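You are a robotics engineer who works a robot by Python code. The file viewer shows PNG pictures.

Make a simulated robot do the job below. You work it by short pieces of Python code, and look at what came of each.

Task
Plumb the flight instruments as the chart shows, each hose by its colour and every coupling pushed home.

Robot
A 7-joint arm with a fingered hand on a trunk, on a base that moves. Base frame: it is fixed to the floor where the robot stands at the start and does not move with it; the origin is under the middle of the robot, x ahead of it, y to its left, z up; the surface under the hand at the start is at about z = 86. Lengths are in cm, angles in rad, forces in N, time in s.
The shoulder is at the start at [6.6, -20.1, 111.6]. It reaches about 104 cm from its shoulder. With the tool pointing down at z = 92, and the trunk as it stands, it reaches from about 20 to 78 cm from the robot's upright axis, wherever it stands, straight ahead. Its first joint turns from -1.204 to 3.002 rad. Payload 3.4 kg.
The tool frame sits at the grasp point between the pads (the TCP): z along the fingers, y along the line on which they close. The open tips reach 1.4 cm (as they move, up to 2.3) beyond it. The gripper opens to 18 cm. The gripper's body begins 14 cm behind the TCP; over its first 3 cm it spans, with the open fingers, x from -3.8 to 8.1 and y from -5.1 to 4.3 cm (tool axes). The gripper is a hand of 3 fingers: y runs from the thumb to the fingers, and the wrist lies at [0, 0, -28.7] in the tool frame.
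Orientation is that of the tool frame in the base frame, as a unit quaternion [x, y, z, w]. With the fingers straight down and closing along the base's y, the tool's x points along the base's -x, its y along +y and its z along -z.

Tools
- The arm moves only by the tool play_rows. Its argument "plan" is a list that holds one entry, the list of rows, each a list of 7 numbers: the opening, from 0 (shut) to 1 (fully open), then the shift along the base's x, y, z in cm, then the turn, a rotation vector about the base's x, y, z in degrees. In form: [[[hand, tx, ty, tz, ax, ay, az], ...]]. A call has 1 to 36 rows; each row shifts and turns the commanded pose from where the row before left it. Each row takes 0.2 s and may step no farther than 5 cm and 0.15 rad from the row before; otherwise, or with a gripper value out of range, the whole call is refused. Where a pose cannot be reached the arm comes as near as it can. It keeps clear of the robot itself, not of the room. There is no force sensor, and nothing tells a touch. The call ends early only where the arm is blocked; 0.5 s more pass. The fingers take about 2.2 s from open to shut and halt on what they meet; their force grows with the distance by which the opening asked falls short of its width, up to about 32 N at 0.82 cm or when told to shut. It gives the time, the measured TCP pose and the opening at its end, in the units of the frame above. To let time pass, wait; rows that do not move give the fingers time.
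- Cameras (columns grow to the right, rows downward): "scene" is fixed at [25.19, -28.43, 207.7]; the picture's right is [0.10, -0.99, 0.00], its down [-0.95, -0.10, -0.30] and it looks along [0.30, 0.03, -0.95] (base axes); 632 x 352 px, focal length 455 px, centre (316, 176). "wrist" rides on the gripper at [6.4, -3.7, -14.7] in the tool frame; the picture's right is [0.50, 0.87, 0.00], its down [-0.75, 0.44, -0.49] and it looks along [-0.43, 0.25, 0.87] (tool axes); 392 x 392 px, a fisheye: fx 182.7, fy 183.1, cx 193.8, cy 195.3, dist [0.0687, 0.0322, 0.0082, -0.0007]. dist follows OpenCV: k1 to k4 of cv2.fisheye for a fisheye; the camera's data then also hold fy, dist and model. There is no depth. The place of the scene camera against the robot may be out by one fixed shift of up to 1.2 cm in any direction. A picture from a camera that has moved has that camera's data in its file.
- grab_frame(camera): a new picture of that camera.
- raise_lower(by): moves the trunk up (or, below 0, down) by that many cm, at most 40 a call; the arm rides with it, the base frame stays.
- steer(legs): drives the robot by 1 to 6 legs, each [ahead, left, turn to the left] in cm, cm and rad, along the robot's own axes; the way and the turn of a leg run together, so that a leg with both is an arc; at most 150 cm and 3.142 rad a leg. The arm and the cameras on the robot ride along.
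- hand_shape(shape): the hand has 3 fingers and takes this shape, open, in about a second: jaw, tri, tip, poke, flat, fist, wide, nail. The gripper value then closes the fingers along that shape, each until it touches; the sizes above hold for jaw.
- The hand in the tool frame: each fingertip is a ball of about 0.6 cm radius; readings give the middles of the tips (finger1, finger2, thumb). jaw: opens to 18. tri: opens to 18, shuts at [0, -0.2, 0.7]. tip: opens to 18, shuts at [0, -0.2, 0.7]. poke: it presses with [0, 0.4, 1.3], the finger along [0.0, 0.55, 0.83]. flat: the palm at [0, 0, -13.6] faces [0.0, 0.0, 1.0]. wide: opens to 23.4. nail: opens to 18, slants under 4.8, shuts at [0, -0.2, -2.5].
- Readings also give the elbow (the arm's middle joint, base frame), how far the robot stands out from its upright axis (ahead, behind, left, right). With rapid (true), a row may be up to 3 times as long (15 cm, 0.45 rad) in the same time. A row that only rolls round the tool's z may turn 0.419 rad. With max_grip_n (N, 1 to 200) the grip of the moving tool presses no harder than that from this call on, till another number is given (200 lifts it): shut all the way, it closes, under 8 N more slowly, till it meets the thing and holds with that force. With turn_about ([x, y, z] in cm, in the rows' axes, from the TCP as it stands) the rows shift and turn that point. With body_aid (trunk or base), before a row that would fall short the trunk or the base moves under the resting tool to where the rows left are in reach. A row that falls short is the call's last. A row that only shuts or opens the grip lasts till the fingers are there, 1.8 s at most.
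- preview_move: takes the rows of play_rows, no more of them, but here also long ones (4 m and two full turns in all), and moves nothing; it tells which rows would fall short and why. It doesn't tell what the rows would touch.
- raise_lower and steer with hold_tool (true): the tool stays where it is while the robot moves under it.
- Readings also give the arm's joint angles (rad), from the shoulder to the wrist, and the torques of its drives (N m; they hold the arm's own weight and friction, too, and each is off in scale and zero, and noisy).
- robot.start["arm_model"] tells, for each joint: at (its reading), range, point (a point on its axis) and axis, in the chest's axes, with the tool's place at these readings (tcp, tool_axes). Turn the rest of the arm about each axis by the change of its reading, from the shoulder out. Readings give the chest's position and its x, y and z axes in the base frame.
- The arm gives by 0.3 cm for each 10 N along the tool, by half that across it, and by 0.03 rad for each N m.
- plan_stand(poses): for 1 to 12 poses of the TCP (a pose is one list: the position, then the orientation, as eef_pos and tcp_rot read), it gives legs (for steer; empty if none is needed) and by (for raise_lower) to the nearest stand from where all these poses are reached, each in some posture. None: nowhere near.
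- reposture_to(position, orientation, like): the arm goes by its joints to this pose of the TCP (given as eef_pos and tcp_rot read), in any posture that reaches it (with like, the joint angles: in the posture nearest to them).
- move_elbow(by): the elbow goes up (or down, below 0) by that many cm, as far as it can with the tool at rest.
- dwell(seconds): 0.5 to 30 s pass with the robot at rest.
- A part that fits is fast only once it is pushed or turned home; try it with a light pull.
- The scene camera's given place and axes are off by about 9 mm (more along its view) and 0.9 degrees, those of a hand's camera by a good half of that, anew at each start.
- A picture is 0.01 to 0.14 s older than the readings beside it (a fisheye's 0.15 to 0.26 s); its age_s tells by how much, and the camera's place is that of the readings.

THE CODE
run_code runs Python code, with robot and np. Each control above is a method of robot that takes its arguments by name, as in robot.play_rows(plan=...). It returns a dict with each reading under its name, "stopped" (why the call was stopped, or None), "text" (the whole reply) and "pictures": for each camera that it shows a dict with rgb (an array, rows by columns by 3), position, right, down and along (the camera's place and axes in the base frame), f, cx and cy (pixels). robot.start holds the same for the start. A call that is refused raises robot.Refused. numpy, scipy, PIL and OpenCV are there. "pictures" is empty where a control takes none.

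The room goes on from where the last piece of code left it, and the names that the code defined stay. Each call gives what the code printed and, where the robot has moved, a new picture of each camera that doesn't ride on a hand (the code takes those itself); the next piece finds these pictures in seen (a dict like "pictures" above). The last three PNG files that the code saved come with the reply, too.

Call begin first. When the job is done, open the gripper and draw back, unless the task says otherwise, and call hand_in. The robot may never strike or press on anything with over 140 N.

Request:
begin()

```text
The code runs in /workdir/runs/start0.
t: 0.0
eef_pos: [49.4, 17.39, 124.12]
tcp_rot: [0.0, 1.0, 0.001, 0.0]
grip_width: 18.01
shape: jaw
fingertips: [[8.31, 4.83, 0.69], [-8.3, 4.78, 0.72], [0.0, -9.59, 0.77]]
joint angles: [2.414, -0.122, -1.283, 1.08, 2.135, -2.009, -0.14]
joint torques: [16.18, 6.43, 5.06, -5.64, -0.28, 0.07, -0.05]
elbow: [35.46, -12.55, 136.34]
trunk travel left (down, up): [-22.5, 31.7]
robot x, y, heading: [-0.04, -0.08, 0.001]
stands out: [58.7, 25.6, 23.9, 26.8]
chest position: [4.97, -0.13, 111.96]
chest axes: [[0.9873, 0.0002, -0.1591], [0.0, 1.0, 0.001], [0.1591, -0.001, 0.9873]]
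at 0 s; pictures: scene
```

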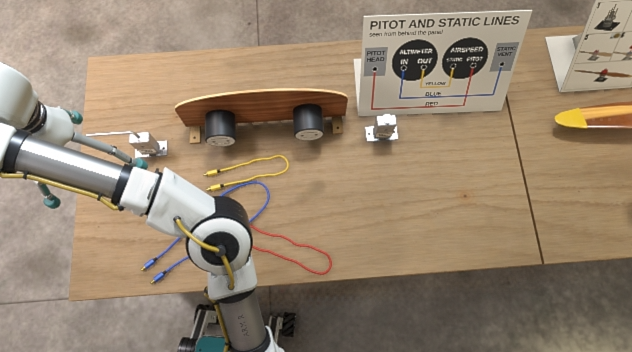

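```python
import json, cv2
from PIL import Image
s=robot.start
for k,v in s.items():
    if k!='pictures': print(k, v)
for k,p in s['pictures'].items():
    print(k,{a:b for a,b in p.items() if a!='rgb'})
im=s['pictures']['scene']['rgb']
Image.fromarray(im).resize((1896,1056),Image.LANCZOS).save('a.png')
Image.fromarray(im[0:130,340:550]).resize((1470,910),Image.LANCZOS).save('b.png')
w=robot.grab_frame(camera='wrist')
p=w['pictures']['wrist']
print({a:b for a,b in p.items() if a!='rgb'})
Image.fromarray(p['rgb']).resize((1176,1176),Image.LANCZOS).save('c.png')
```

```text
stopped None
text t: 0.0
eef_pos: [49.4, 17.39, 124.12]
tcp_rot: [0.0, 1.0, 0.001, 0.0]
grip_width: 18.01
shape: jaw
fingertips: [[8.31, 4.83, 0.69], [-8.3, 4.78, 0.72], [0.0, -9.59, 0.77]]
joint angles: [2.414, -0.122, -1.283, 1.08, 2.135, -2.009, -0.14]
joint torques: [16.18, 6.43, 5.06, -5.64, -0.28, 0.07, -0.05]
elbow: [35.46, -12.55, 136.34]
trunk travel left (down, up): [-22.5, 31.7]
robot x, y, heading: [-0.04, -0.08, 0.001]
stands out: [58.7, 25.6, 23.9, 26.8]
chest position: [4.97, -0.13, 111.96]
chest axes: [[0.9873, 0.0002, -0.1591], [0.0, 1.0, 0.001], [0.1591, -0.001, 0.9873]]
t 0.0
eef_pos [49.4, 17.39, 124.12]
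tcp_rot [0.0, 1.0, 0.001, 0.0]
grip_width 18.01
shape jaw
fingertips [[8.31, 4.83, 0.69], [-8.3, 4.78, 0.72], [0.0, -9.59, 0.77]]
joint angles [2.414, -0.122, -1.283, 1.08, 2.135, -2.009, -0.14]
joint torques [16.18, 6.43, 5.06, -5.64, -0.28, 0.07, -0.05]
elbow [35.46, -12.55, 136.34]
trunk travel left (down, up) [-22.5, 31.7]
robot x, y, heading [-0.04, -0.08, 0.001]
stands out [58.7, 25.6, 23.9, 26.8]
chest position [4.97, -0.13, 111.96]
chest axes [[0.9873, 0.0002, -0.1591], [0.0, 1.0, 0.001], [0.1591, -0.001, 0.9873]]
arm_model {'at': [2.41344, -0.12182, -1.28352, 1.08036, 2.13506, -2.0087, -0.13875], 'range': [[-1.15192, 2.96706], [-0.40143, 2.56563], [-2.56563, 2.56563], [0.03491, 2.51327], [-2.86234, 2.86234], [-2.00713, 2.00713], [-3.00197, 3.00197]], 'point': [[1.57, -12.5, 0.02], [1.57, -19.99, 0.03], [9.17, -18.58, 8.61], [25.96, -12.23, 28.95], [28.88, -3.12, 35.88], [36.69, 17.64, 47.52], [37.58, 17.63, 42.09]], 'axis': [[-0.0002, -1.0, 0.001], [0.7488, -0.0008, -0.6628], [0.6579, 0.1222, 0.7432], [-0.6954, -0.2804, 0.6617], [0.0547, 0.8974, 0.4379], [0.9773, -0.1379, 0.1605], [0.162, -0.0009, -0.9868]], 'slides': [False, False, False, False, False, False, False], 'tcp': [41.34, 17.61, 19.18], 'tool_axes': [[-0.9868, -0.0004, -0.162], [-0.0002, 1.0, -0.001], [0.162, -0.0009, -0.9868]]}
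scene {'position': array([ 25.19, -28.43, 207.7 ]), 'right': array([ 0.1028, -0.9947,  0.    ]), 'down': array([-0.9494, -0.0981, -0.2983]), 'along': array([ 0.2967,  0.0307, -0.9545]), 'f': 455.3, 'cx': 316.0, 'cy': 176.0, 'age_s': 0.045}
wrist {'position': array([ 43.01,  13.64, 138.78]), 'right': array([-0.5019,  0.8649,  0.0014]), 'down': array([0.7533, 0.4363, 0.4921]), 'along': array([ 0.4251,  0.2481, -0.8705]), 'f': 182.7, 'cx': 193.8, 'cy': 195.3, 'fy': 183.1, 'dist': array([ 0.0687,  0.0322,  0.0082, -0.0007]), 'model': 'fisheye', 'age_s': 0.185}
{'position': array([ 43.01,  13.64, 138.78]), 'right': array([-0.5019,  0.8649,  0.0014]), 'down': array([0.7533, 0.4363, 0.4921]), 'along': array([ 0.4251,  0.2481, -0.8705]), 'f': 182.7, 'cx': 193.8, 'cy': 195.3, 'fy': 183.1, 'dist': array([ 0.0687,  0.0322,  0.0082, -0.0007]), 'model': 'fisheye', 'age_s': 0.185}
at 0 s; pictures: a.png, b.png, c.png
```

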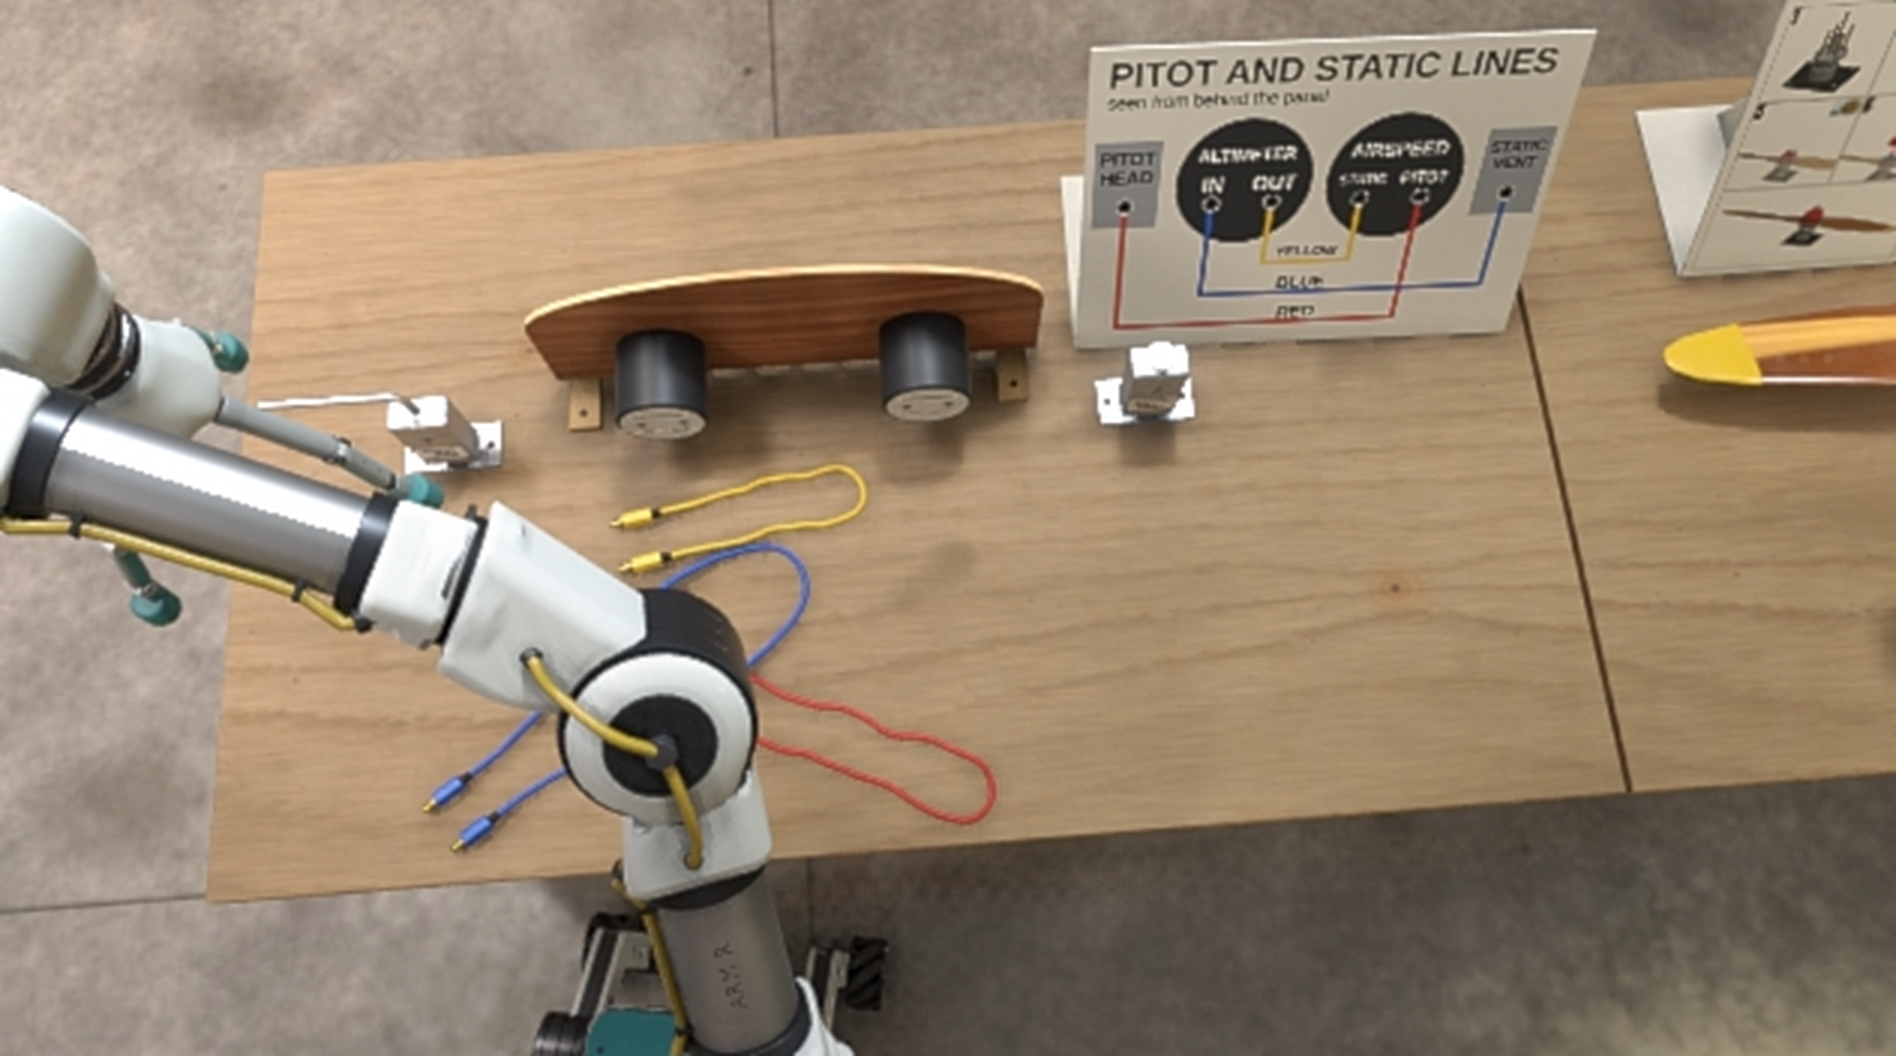

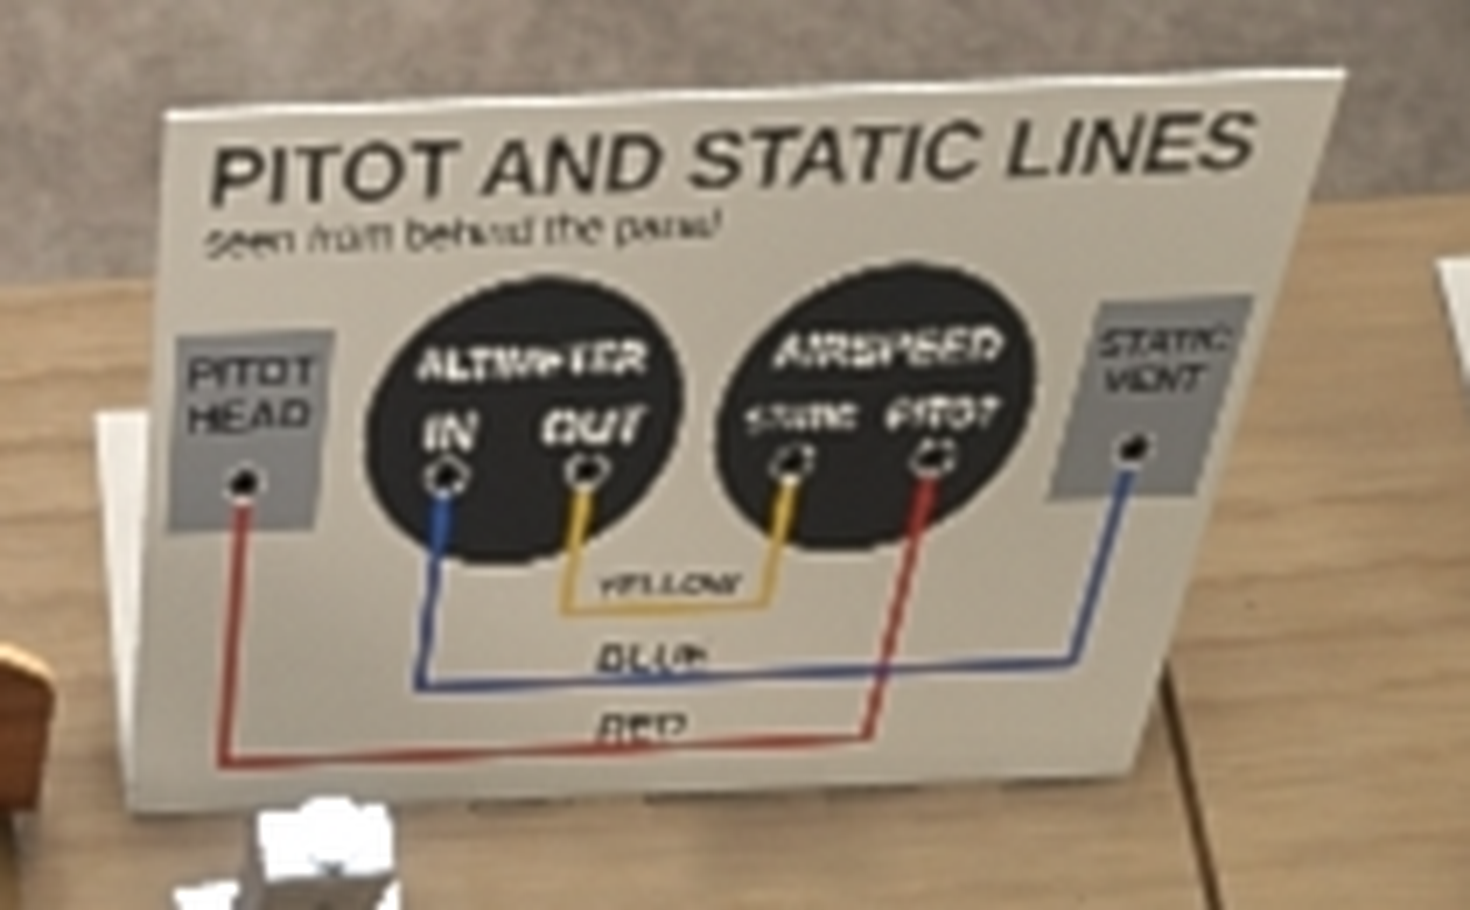

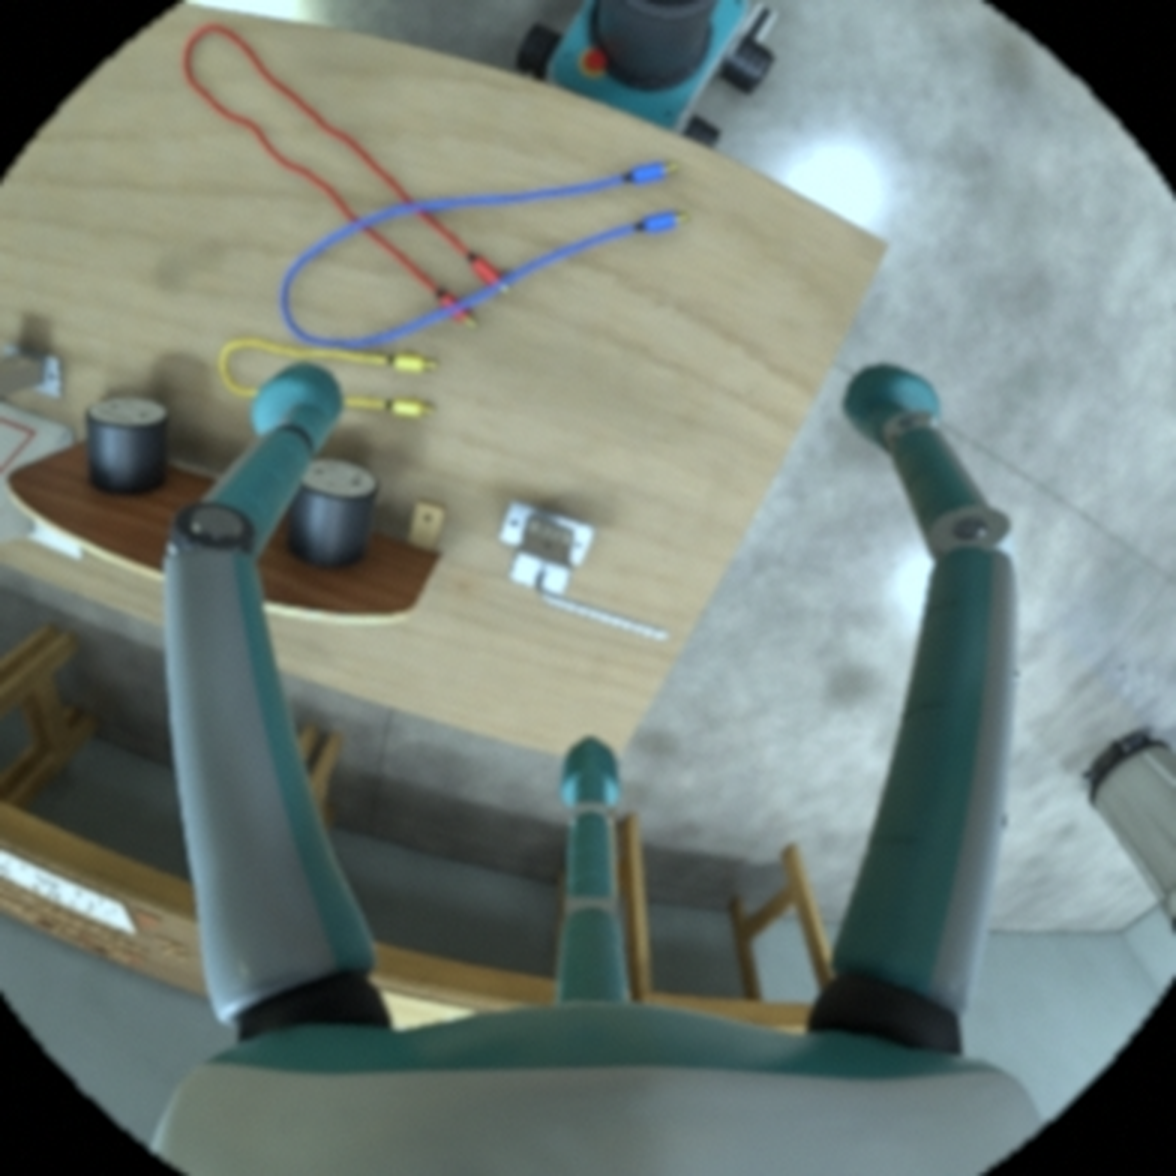

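```python
import numpy as np, cv2, pickle
from scipy.spatial.transform import Rotation as Rot
from PIL import Image, ImageDraw
np.set_printoptions(precision=3,suppress=True,linewidth=160)
def camR(p): return np.stack([p['right'],p['down'],p['along']],1)
def ray(p,u,v):
    if p.get('model')=='fisheye':
        x=(u-p['cx'])/p['f']; y=(v-p['cy'])/p['fy']; td=np.hypot(x,y); k=p['dist']; t=td
        for i in range(20):
            f=t*(1+k[0]*t**2+k[1]*t**4+k[2]*t**6+k[3]*t**8)-td
            t-=f/(1+3*k[0]*t**2+5*k[1]*t**4+7*k[2]*t**6+9*k[3]*t**8)
        s=np.sin(t)/max(td,1e-9); d=np.array([x*s,y*s,np.cos(t)])
    else:
        d=np.array([(u-p['cx'])/p['f'],(v-p['cy'])/p['f'],1.]); d/=np.linalg.norm(d)
    return camR(p)@d
def proj(p,X):
    X=np.asarray(X,float); c=(X-p['position'])@camR(p)
    if p.get('model')=='fisheye':
        r=np.hypot(c[...,0],c[...,1]); t=np.arctan2(r,c[...,2]); k=p['dist']
        td=t*(1+k[0]*t**2+k[1]*t**4+k[2]*t**6+k[3]*t**8); s=td/np.maximum(r,1e-9)
        return np.stack([p['cx']+p['f']*c[...,0]*s,p['cy']+p['fy']*c[...,1]*s],-1)
    return np.stack([p['cx']+p['f']*c[...,0]/c[...,2],p['cy']+p['f']*c[...,1]/c[...,2]],-1)
def onz(p,u,v,z=86):
    d=ray(p,u,v); return p['position']+d*(z-p['position'][2])/d[2]
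def tri(obs):
    A=np.zeros((3,3)); b=np.zeros(3)
    for p,u,v in obs:
        d=ray(p,u,v); M=np.eye(3)-np.outer(d,d); A+=M; b+=M@p['position']
    X=np.linalg.solve(A,b)
    return X,[np.round(proj(p,X)-[u,v],1) for p,u,v in obs]
S0=robot.start['pictures']['scene']; W0=p
def s3(u,v): return ((u+.5)/3-.5,(v+.5)/3-.5)
for n,a,b in [('yel1',(635,517),(408,407)),('yel2',(645,563),(408,363)),('blu1',(448,792),(659,222)),('blu2',(478,830),(648,174)),('altface',(661,422),(338,479)),('asface',(927,404),(128,410)),('pitot top',(418,412),(541,572)),('pitot tip',(258,406),(667,636)),('corner',(207,901),(886,243)),('footL',(583,412),(428,520))]:
    print(n,tri([(S0,*s3(*a)),(W0,*s3(*b))]), onz(S0,*s3(*a)),onz(W0,*s3(*b)))
for n,a in [('vent',(1145,405)),('panelL',(555,380)),('panelR',(1037,345)),('chartL',(1075,347)),('chartR',(1507,331)),('edge',(1630,792))]:
    print(n,onz(S0,*s3(*a)))
for n,a in [('red1',(487,272)),('red2',(455,308))]:
    print(n,onz(W0,*s3(*a)))
```

```text
yel1 (array([59.913,  4.196, 88.015]), [array([-0.1,  2.3]), array([-0.9,  2.1])]) [61.169  4.841 86.   ] [59.893  3.812 86.   ]
yel2 (array([55.825,  2.535, 88.302]), [array([-0.2,  1.5]), array([-0.7,  1.3])]) [56.843  3.154 86.   ] [55.973  2.052 86.   ]
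blu1 (array([34.118, 15.925, 88.586]), [array([-0.1,  0.2]), array([-0.1,  0.1])]) [34.353 16.869 86.   ] [33.615 16.058 86.   ]
blu2 (array([31.167, 12.989, 87.98 ]), [array([-0.5,  0.5]), array([-0.6,  0.3])]) [31.397 13.569 86.   ] [30.56  13.058 86.   ]
altface (array([67.46 ,  1.844, 93.15 ]), [array([0.5, 2.6]), array([-0.5,  2.5])]) [70.857  3.999 86.   ] [70.419 -0.129 86.   ]
asface (array([ 71.698, -21.711,  92.55 ]), [array([0.3, 3.2]), array([-0.7,  2.9])]) [ 75.32  -21.119  86.   ] [ 74.637 -26.637  86.   ]
pitot top (array([65.169, 22.301, 95.974]), [array([1.2, 2.6]), array([0. , 2.7])]) [69.479 27.353 86.   ] [69.437 23.838 86.   ]
pitot tip (array([64.279, 35.6  , 97.095]), [array([2.3, 1.3]), array([1.2, 1.8])]) [68.509 42.775 86.   ] [69.523 40.611 86.   ]
corner (array([23.196, 34.28 , 87.856]), [array([ 1.1, -0.1]), array([0.9, 0.3])]) [23.109 35.53  86.   ] [22.571 34.761 86.   ]
footL (array([69.805, 10.756, 87.675]), [array([0.6, 2.3]), array([-0.3,  2.1])]) [71.106 11.611 86.   ] [69.956 10.459 86.   ]
vent [ 77.37  -41.963  86.   ]
panelL [74.111 14.91  86.   ]
panelR [ 82.587 -31.115  86.   ]
chartL [ 82.755 -34.814  86.   ]
chartR [ 88.803 -76.7    86.   ]
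edge [ 45.052 -86.652  86.   ]
red1 [45.056  5.015 86.   ]
red2 [49.299  3.88  86.   ]
at 0 s; pictures: none, as the robot has not moved
```

```python
R0=np.diag([-1.,1,-1])
def ori(yaw,pitch=0,roll=0):
    # pitch>0: fingers point ahead; roll about the heading axis
    return Rot.from_euler('z',yaw,degrees=True).as_matrix()@Rot.from_euler('x',roll,degrees=True).as_matrix()@Rot.from_euler('y',-pitch,degrees=True).as_matrix()@R0
st={'r':robot.start,'g':1.0}
def pose(r=None):
    r=r or st['r']; return np.array(r['eef_pos'],float),Rot.from_quat(r['tcp_rot']).as_matrix()
def show(r=None):
    r=r or st['r']; P,R=pose(r); e=Rot.from_matrix(R@R0.T).as_euler('ZXY',degrees=True)
    print('t',r['t'],'pos',P,'yaw,roll,pitch',np.round([e[0],e[1],-e[2]],2),'w',r['grip_width'],'stop',r['stopped'],'q',r['joint angles'])
def mkrows(P0,Ra,P1,Rb,g,step=3.0,astep=0.1):
    d=np.asarray(P1,float)-P0; rv=Rot.from_matrix(Rb@Ra.T).as_rotvec()
    n=int(max(1,np.ceil(np.linalg.norm(d)/step),np.ceil(np.linalg.norm(rv)/astep)))
    return [[g,*(d/n),*np.degrees(rv/n)] for i in range(n)]
def play(rows,**k):
    rows=[[float(x) for x in r] for r in rows]
    for i in range(0,len(rows),36):
        r=robot.play_rows(plan=[rows[i:i+36]],**k); st['r']=r; st['g']=rows[min(i+35,len(rows)-1)][0]
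        if r['stopped']: print('STOPPED',r['stopped']); break
    return r
def go(P1=None,Rb=None,g=None,step=3.0,astep=0.1,v=True,check=True,**k):
    P0,Ra=pose(); P1=P0 if P1 is None else P1; Rb=Ra if Rb is None else Rb; g=st['g'] if g is None else g
    rows=mkrows(P0,Ra,P1,Rb,g,step,astep)
    r=play(rows,**k)
    if v: show()
    return r
def prev(P1,Rb,P0=None,Ra=None):
    if P0 is None: P0,Ra=pose()
    rows=mkrows(P0,Ra,P1,Rb,st['g'],4.5,0.14)[:36]
    return robot.preview_move(plan=[[[float(x) for x in r] for r in rows]])['text']
V={}
def snap(name,save=None,sc=3):
    r=robot.grab_frame(camera='wrist'); p=r['pictures']['wrist']; p=dict(p)
    p['P'],p['R']=pose(r if 'eef_pos' in r else None); p['tips']=st['r']['fingertips']; V[name]=p
    if save: Image.fromarray(p['rgb']).resize((392*sc,392*sc),Image.BICUBIC).save(save)
    return p
W0=dict(W0); W0['P'],W0['R']=pose(); V['w0']=W0
print(w.keys())
print(prev([55,2,104],ori(10,45)))
```

```text
dict_keys(['stopped', 'text', 'taken', 'pictures'])
every row is in reach
fingertips at the last pose, as now bent (base frame): [[48.7, 5.9, 97.6], [60.3, 7.9, 109.4], [57.0, -7.3, 103.5]]
at 0 s; pictures: scene
```

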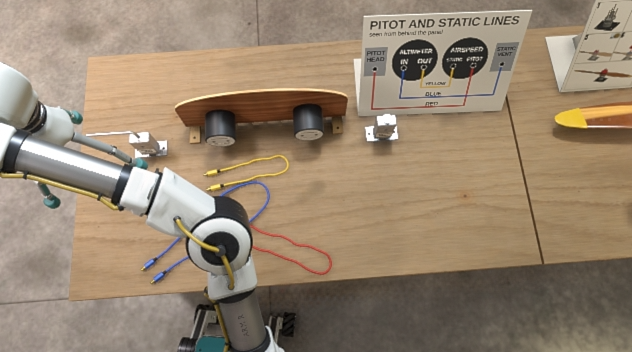

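```python
go([55,2,104],ori(10,45))
p=snap('v1','a.png'); print({a:b for a,b in p.items() if a!='rgb'}); print(st['r']['text'])
```

```text
t 2.5 pos [ 54.89   1.83 103.85] yaw,roll,pitch [10.18 -0.01 45.2 ] w 18.01 stop None q [2.307, 0.552, -1.791, 2.489, 1.157, -1.403, 0.272]
{'position': array([ 40.91,  -4.35, 109.81]), 'right': array([-0.5  ,  0.79 , -0.355]), 'down': array([0.102, 0.461, 0.881]), 'along': array([ 0.86 ,  0.405, -0.311]), 'f': 182.7, 'cx': 193.8, 'cy': 195.3, 'fy': 183.1, 'dist': array([ 0.069,  0.032,  0.008, -0.001]), 'model': 'fisheye', 'age_s': 0.173, 'P': array([ 54.89,   1.83, 103.85]), 'R': array([[-0.693, -0.177,  0.698],
       [-0.125,  0.984,  0.125],
       [-0.71 , -0.   , -0.705]]), 'tips': [[8.31, 4.83, 0.69], [-8.3, 4.78, 0.72], [0.0, -9.59, 0.77]]}
t: 2.5
eef_pos: [54.89, 1.83, 103.85]
tcp_rot: [-0.082, 0.92, 0.034, 0.383]
grip_width: 18.01
shape: jaw
fingertips: [[8.31, 4.83, 0.69], [-8.3, 4.78, 0.72], [0.0, -9.59, 0.77]]
joint angles: [2.307, 0.552, -1.791, 2.489, 1.157, -1.403, 0.272]
joint torques: [13.7, 0.4, 5.93, -5.83, -0.48, -0.08, -0.01]
elbow: [35.78, -37.62, 129.84]
joints allow a turn about the tool's z of: [2.967, -3.491]
trunk travel left (down, up): [-22.5, 31.7]
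robot x, y, heading: [-0.04, -0.08, 0.001]
stands out: [61.5, 25.6, 23.9, 45.4]
chest position: [5.19, -0.36, 111.61]
chest axes: [[0.987, 0.0006, -0.1607], [0.0, 1.0, 0.0036], [0.1607, -0.0036, 0.987]]
at 2 s; pictures: scene, a.png
```

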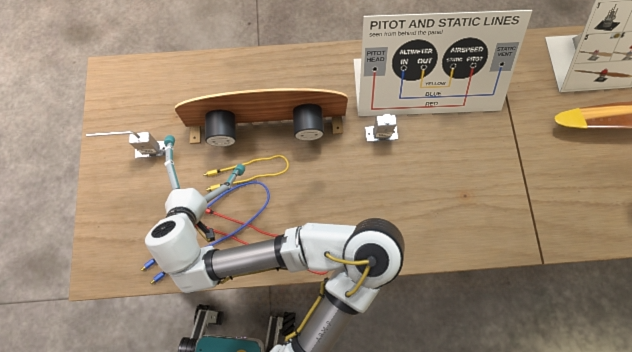

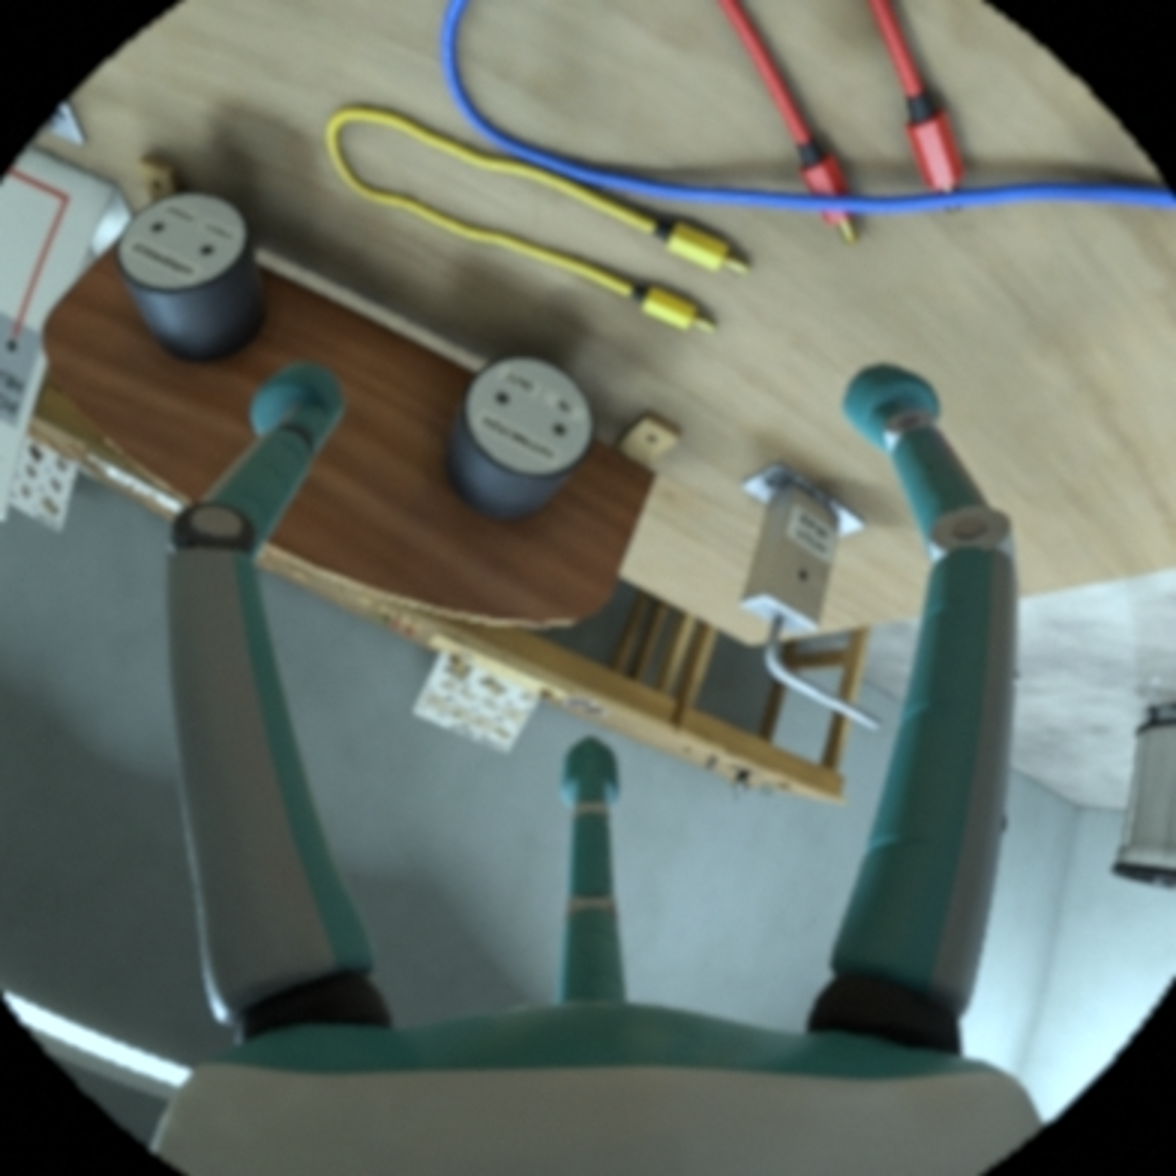

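```python
def virt(p,X,span=10,N=900,up=(0,0,1)):
    X=np.asarray(X,float); a=X-p['position']; D=np.linalg.norm(a); a/=D
    r=np.cross(a,up); r/=np.linalg.norm(r); d=np.cross(a,r)
    q=dict(position=p['position'],right=r,down=d,along=a,f=N*D/span,cx=(N-1)/2,cy=(N-1)/2)
    u,v=np.meshgrid(np.arange(N),np.arange(N))
    pts=p['position']+a+((u-q['cx'])/q['f'])[...,None]*r+((v-q['cy'])/q['f'])[...,None]*d
    m=proj(p,pts).astype(np.float32)
    q['rgb']=cv2.remap(p['rgb'],m[...,0],m[...,1],cv2.INTER_CUBIC); return q
def plane(p,O,ex,ey,w,h,ppc=50):
    # ortho picture on a plane: centre O, ex to the right, ey up
    u,v=np.meshgrid((np.arange(int(w*ppc))+.5)/ppc-w/2,h/2-(np.arange(int(h*ppc))+.5)/ppc)
    pts=np.asarray(O,float)+u[...,None]*np.asarray(ex,float)+v[...,None]*np.asarray(ey,float)
    m=proj(p,pts).astype(np.float32)
    return cv2.remap(p['rgb'],m[...,0],m[...,1],cv2.INTER_CUBIC)
def sv(im,n): Image.fromarray(np.ascontiguousarray(im)).save(n)
print(tri([(V['v1'],*s3(528,416)),(W0,*s3(338,479))]))
print(tri([(V['v1'],*s3(183,243)),(W0,*s3(128,410))]))
print(tri([(V['v1'],*s3(652,439)),(W0,*s3(428,520))]))
print(tri([(V['v1'],*s3(880,724)),(W0,*s3(667,636))]))
print(tri([(V['v1'],*s3(698,247)),(W0,*s3(408,363))]))
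print(tri([(V['v1'],*s3(670,308)),(W0,*s3(408,407))]))
print(tri([(V['v1'],*s3(935,152)),(W0,*s3(487,272))]))
print(tri([(V['v1'],*s3(803,575)),(S0,*s3(428,441))]))
print(prev([62,3,99],ori(10,45)))
```

```text
(array([67.1  ,  1.287, 92.904]), [array([ 2.5, -0. ]), array([-1.5,  0.2])])
(array([ 69.975, -20.784,  93.747]), [array([0.3, 0.2]), array([-0.1, -0.1])])
(array([69.716, 10.275, 86.975]), [array([ 1.6, -0.1]), array([-1. ,  0.3])])
(array([63.134, 33.86 , 99.084]), [array([0.8, 0. ]), array([-0.6,  0.4])])
(array([55.992,  2.022, 86.783]), [array([ 2. , -0.2]), array([-0.9,  0.4])])
(array([59.95 ,  3.66 , 86.702]), [array([ 2.4, -0.2]), array([-1.2,  0.4])])
(array([45.456,  4.895, 86.168]), [array([ 3.9, -1.2]), array([-1.2,  1.1])])
(array([64.848, 22.932, 91.899]), [array([1.3, 0.4]), array([ 0.9, -0.6])])
every row is in reach
fingertips at the last pose, as now bent (base frame): [[55.8, 7.0, 92.7], [67.4, 9.1, 104.4], [64.1, -6.1, 98.6]]
at 2 s; pictures: scene
```

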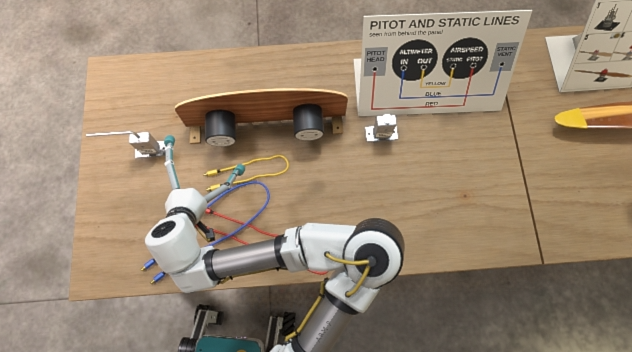

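```python
go([62,3,99],ori(10,45)); p=snap('v2')
sv(virt(p,[67.1,1.3,92.9],12)['rgb'],'a.png')
go([60,-8,101],ori(10,45)); p=snap('v3')
go([64,-19,100],ori(10,45)); p=snap('v4','c.png')
sv(virt(p,[70.5,-21.2,93.3],12)['rgb'],'b.png')
```

```text
t 4.5 pos [61.88  3.05 99.25] yaw,roll,pitch [ 9.83  0.05 44.74] w 18.01 stop None q [2.169, 0.51, -1.897, 2.32, 0.981, -1.319, 0.209]
t 5.9 pos [ 59.98  -7.74 100.87] yaw,roll,pitch [ 9.93  0.01 44.74] w 18.01 stop None q [2.265, 0.833, -1.932, 2.491, 1.014, -1.272, 0.045]
t 7.3 pos [ 64.04 -18.99 100.02] yaw,roll,pitch [ 9.93 -0.03 45.2 ] w 18.01 stop None q [2.187, 1.114, -1.967, 2.409, 0.965, -1.131, -0.278]
at 7 s; pictures: scene, a.png, c.png, b.png
```

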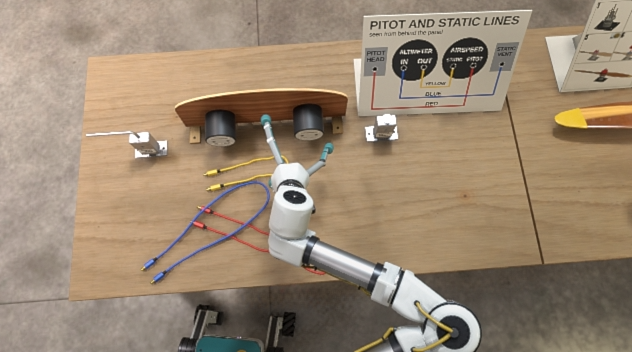

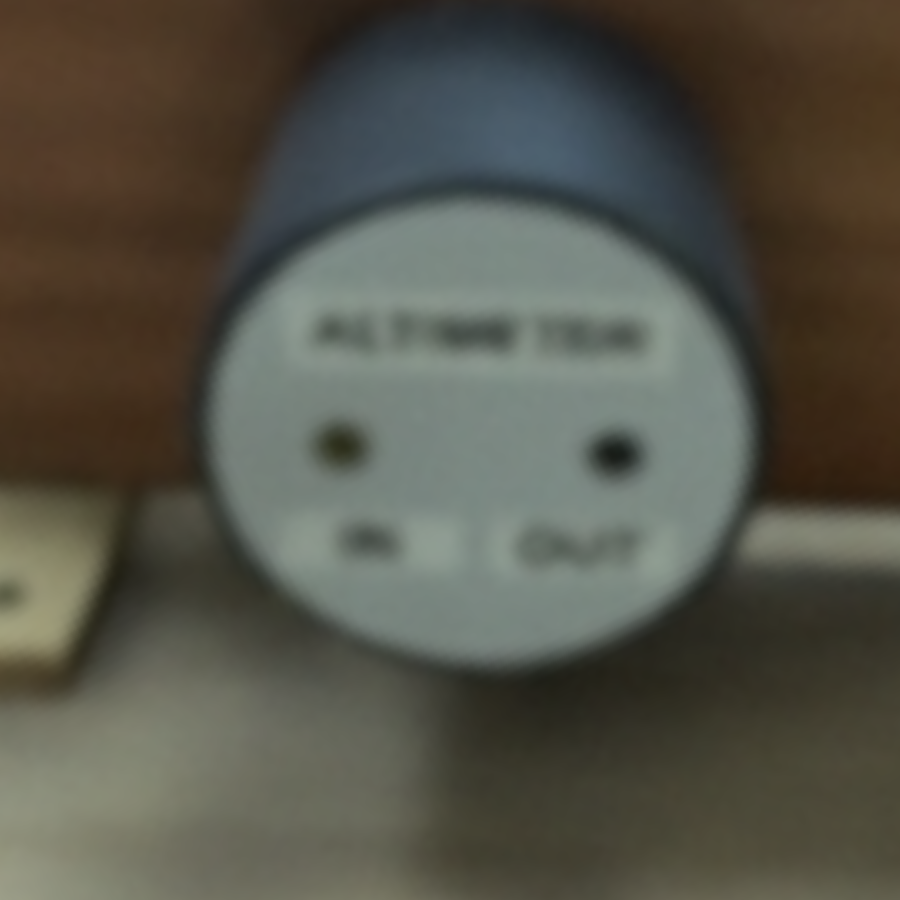

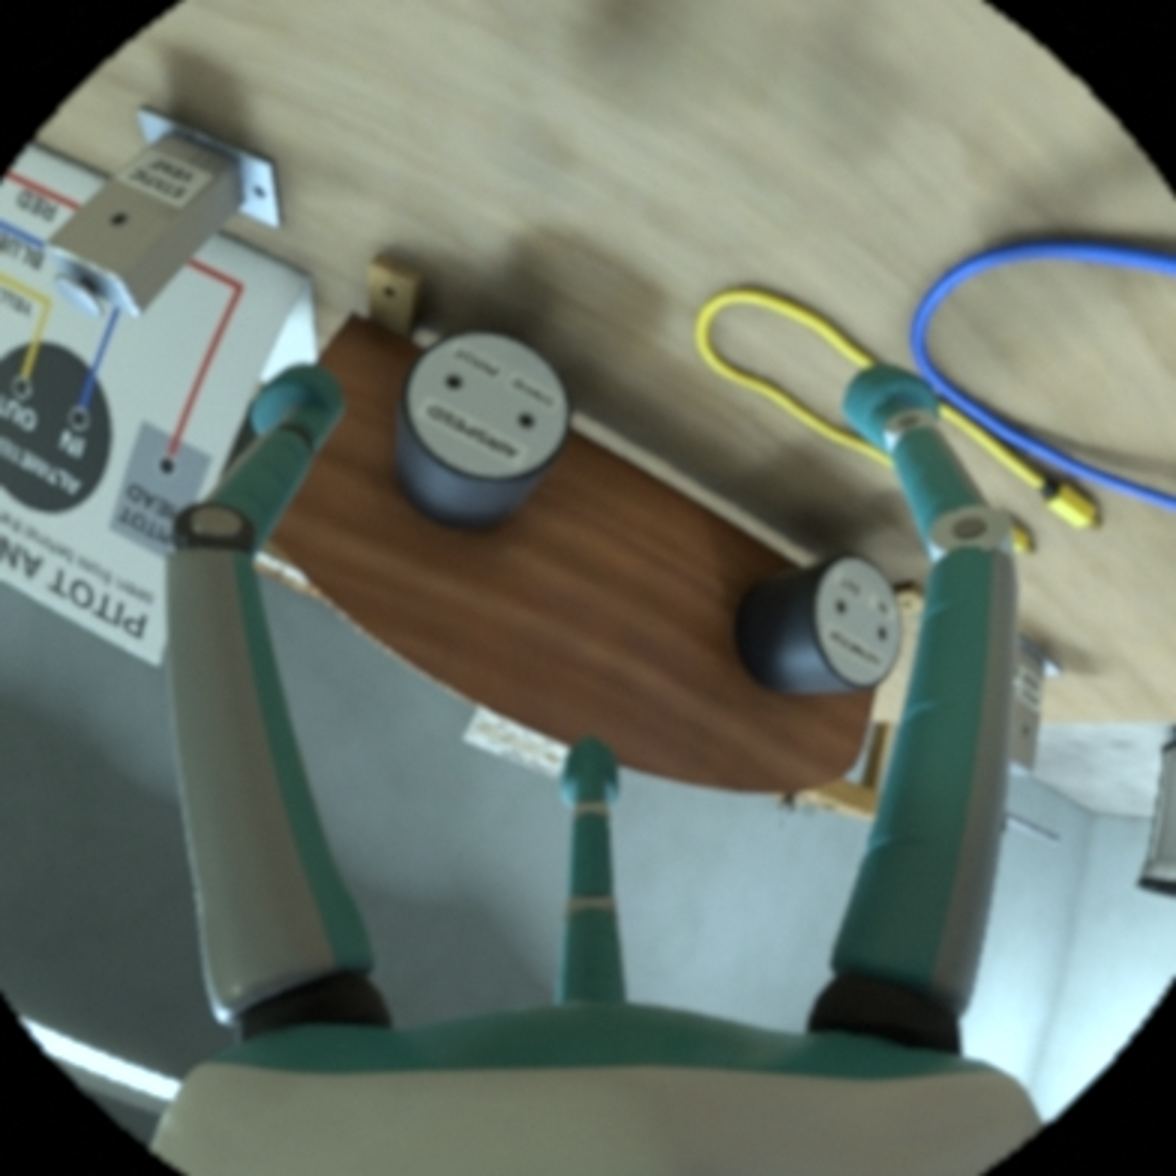

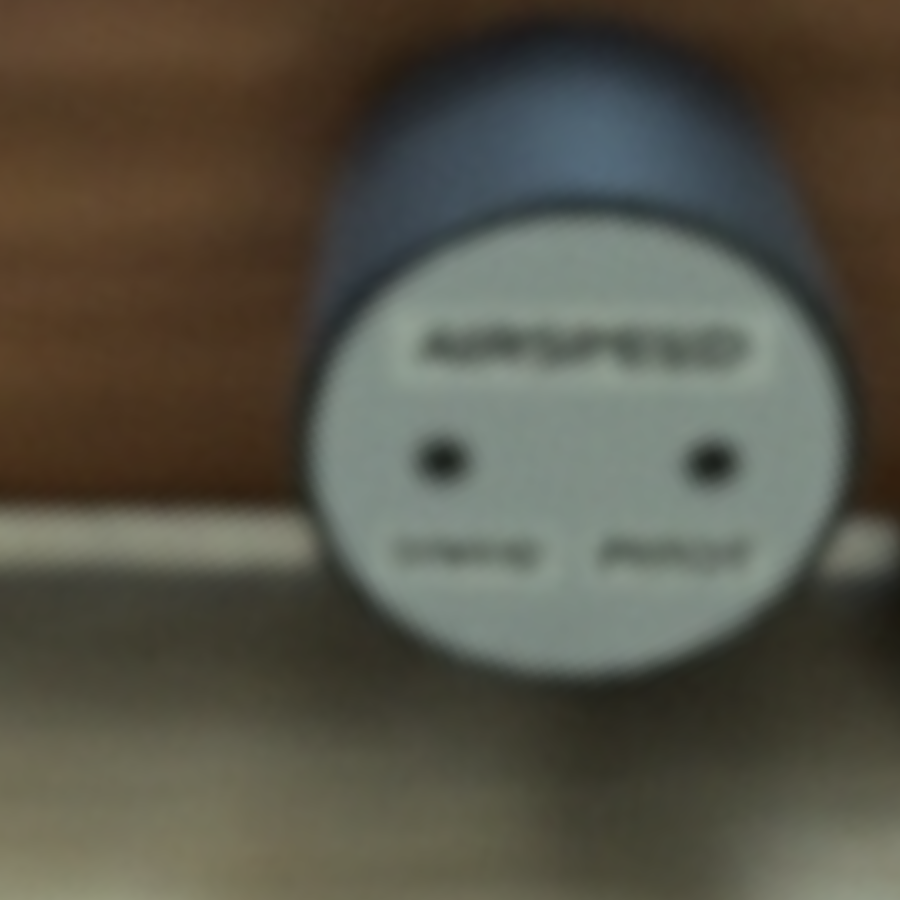

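```python
go([66,-38,101],ori(10,45)); p=snap('v5')
go([64,-34,101],ori(-20,50)); p=snap('v6')
go([64,-24,103],ori(35,30)); p=snap('v7')
go([62,-14,102],ori(-20,50)); p=snap('v8')
go([62,-4,103],ori(35,30)); p=snap('v9')
go([58,8,102],ori(-20,50)); p=snap('v10')
go([55,21,101],ori(10,45)); p=snap('v11')
def sheet(ims,n,cols=3):
    ims=list(ims)
    while len(ims)%cols: ims.append(np.zeros_like(ims[0]))
    sv(np.vstack([np.hstack(ims[i:i+cols]) for i in range(0,len(ims),cols)]),n)
sheet([cv2.resize(V['v%d'%i]['rgb'],(600,600),interpolation=cv2.INTER_CUBIC) for i in range(5,11)],'a.png')
sv(cv2.resize(V['v11']['rgb'],(1176,1176),interpolation=cv2.INTER_CUBIC),'b.png')
for k,p in V.items():
    print(k,p['R'].T@(p['position']-p['P']),Rot.from_matrix(p['R'].T@camR(p)).as_rotvec(degrees=True))
```

```text
t 9.3 pos [ 66.17 -37.84 100.95] yaw,roll,pitch [ 9.94 -0.04 45.25] w 18.01 stop None q [2.211, 1.449, -1.874, 2.197, 1.25, -1.03, -0.892]
t 11.1 pos [ 63.93 -34.39 100.92] yaw,roll,pitch [-19.84   0.22  49.92] w 18.01 stop None q [2.119, 1.244, -1.934, 2.4, 0.791, -1.447, 0.002]
t 13.9 pos [ 63.9  -23.88 103.12] yaw,roll,pitch [35.2  -0.08 30.15] w 18.01 stop None q [2.295, 1.136, -1.777, 2.066, 1.745, -1.232, -1.237]
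t 16.7 pos [ 62.15 -13.9  102.11] yaw,roll,pitch [-20.36  -0.08  49.76] w 18.01 stop None q [2.236, 0.681, -1.901, 2.405, 1.047, -1.688, 0.473]
t 19.7 pos [ 62.11  -4.06 102.9 ] yaw,roll,pitch [35.25  0.14 30.22] w 18.01 stop None q [2.222, 0.771, -1.712, 2.154, 1.599, -1.176, -0.756]
t 22.4 pos [ 57.99   8.02 101.97] yaw,roll,pitch [-20.36  -0.04  50.01] w 18.01 stop None q [2.272, 0.063, -1.822, 2.119, 1.311, -1.738, 0.775]
t 24.7 pos [ 55.01  20.99 101.14] yaw,roll,pitch [10.6   0.09 44.89] w 18.01 stop None q [2.201, 0.03, -1.765, 2.108, 1.145, -1.443, 0.415]
w0 [  6.39   -3.721 -14.667] [-26.665 -15.377  58.499]
v1 [  6.236  -3.613 -14.738] [-26.714 -15.394  58.621]
v2 [  6.425  -3.722 -14.72 ] [-26.747 -15.406  58.515]
v3 [  6.427  -3.815 -14.858] [-26.816 -15.429  58.549]
v4 [  6.376  -3.677 -14.933] [-26.761 -15.284  58.549]
v5 [  6.212  -3.881 -14.826] [-26.89  -15.321  58.699]
v6 [  6.285  -3.644 -14.868] [-26.732 -15.476  58.632]
v7 [  6.328  -3.745 -14.667] [-26.636 -15.43   58.645]
v8 [  6.277  -3.746 -14.669] [-26.808 -15.358  58.638]
v9 [  6.414  -3.531 -14.832] [-26.552 -15.251  58.648]
v10 [  6.35   -3.591 -14.835] [-26.909 -15.368  58.596]
v11 [  6.455  -3.752 -14.726] [-26.751 -15.537  58.68 ]
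at 25 s; pictures: scene, a.png, b.png
```

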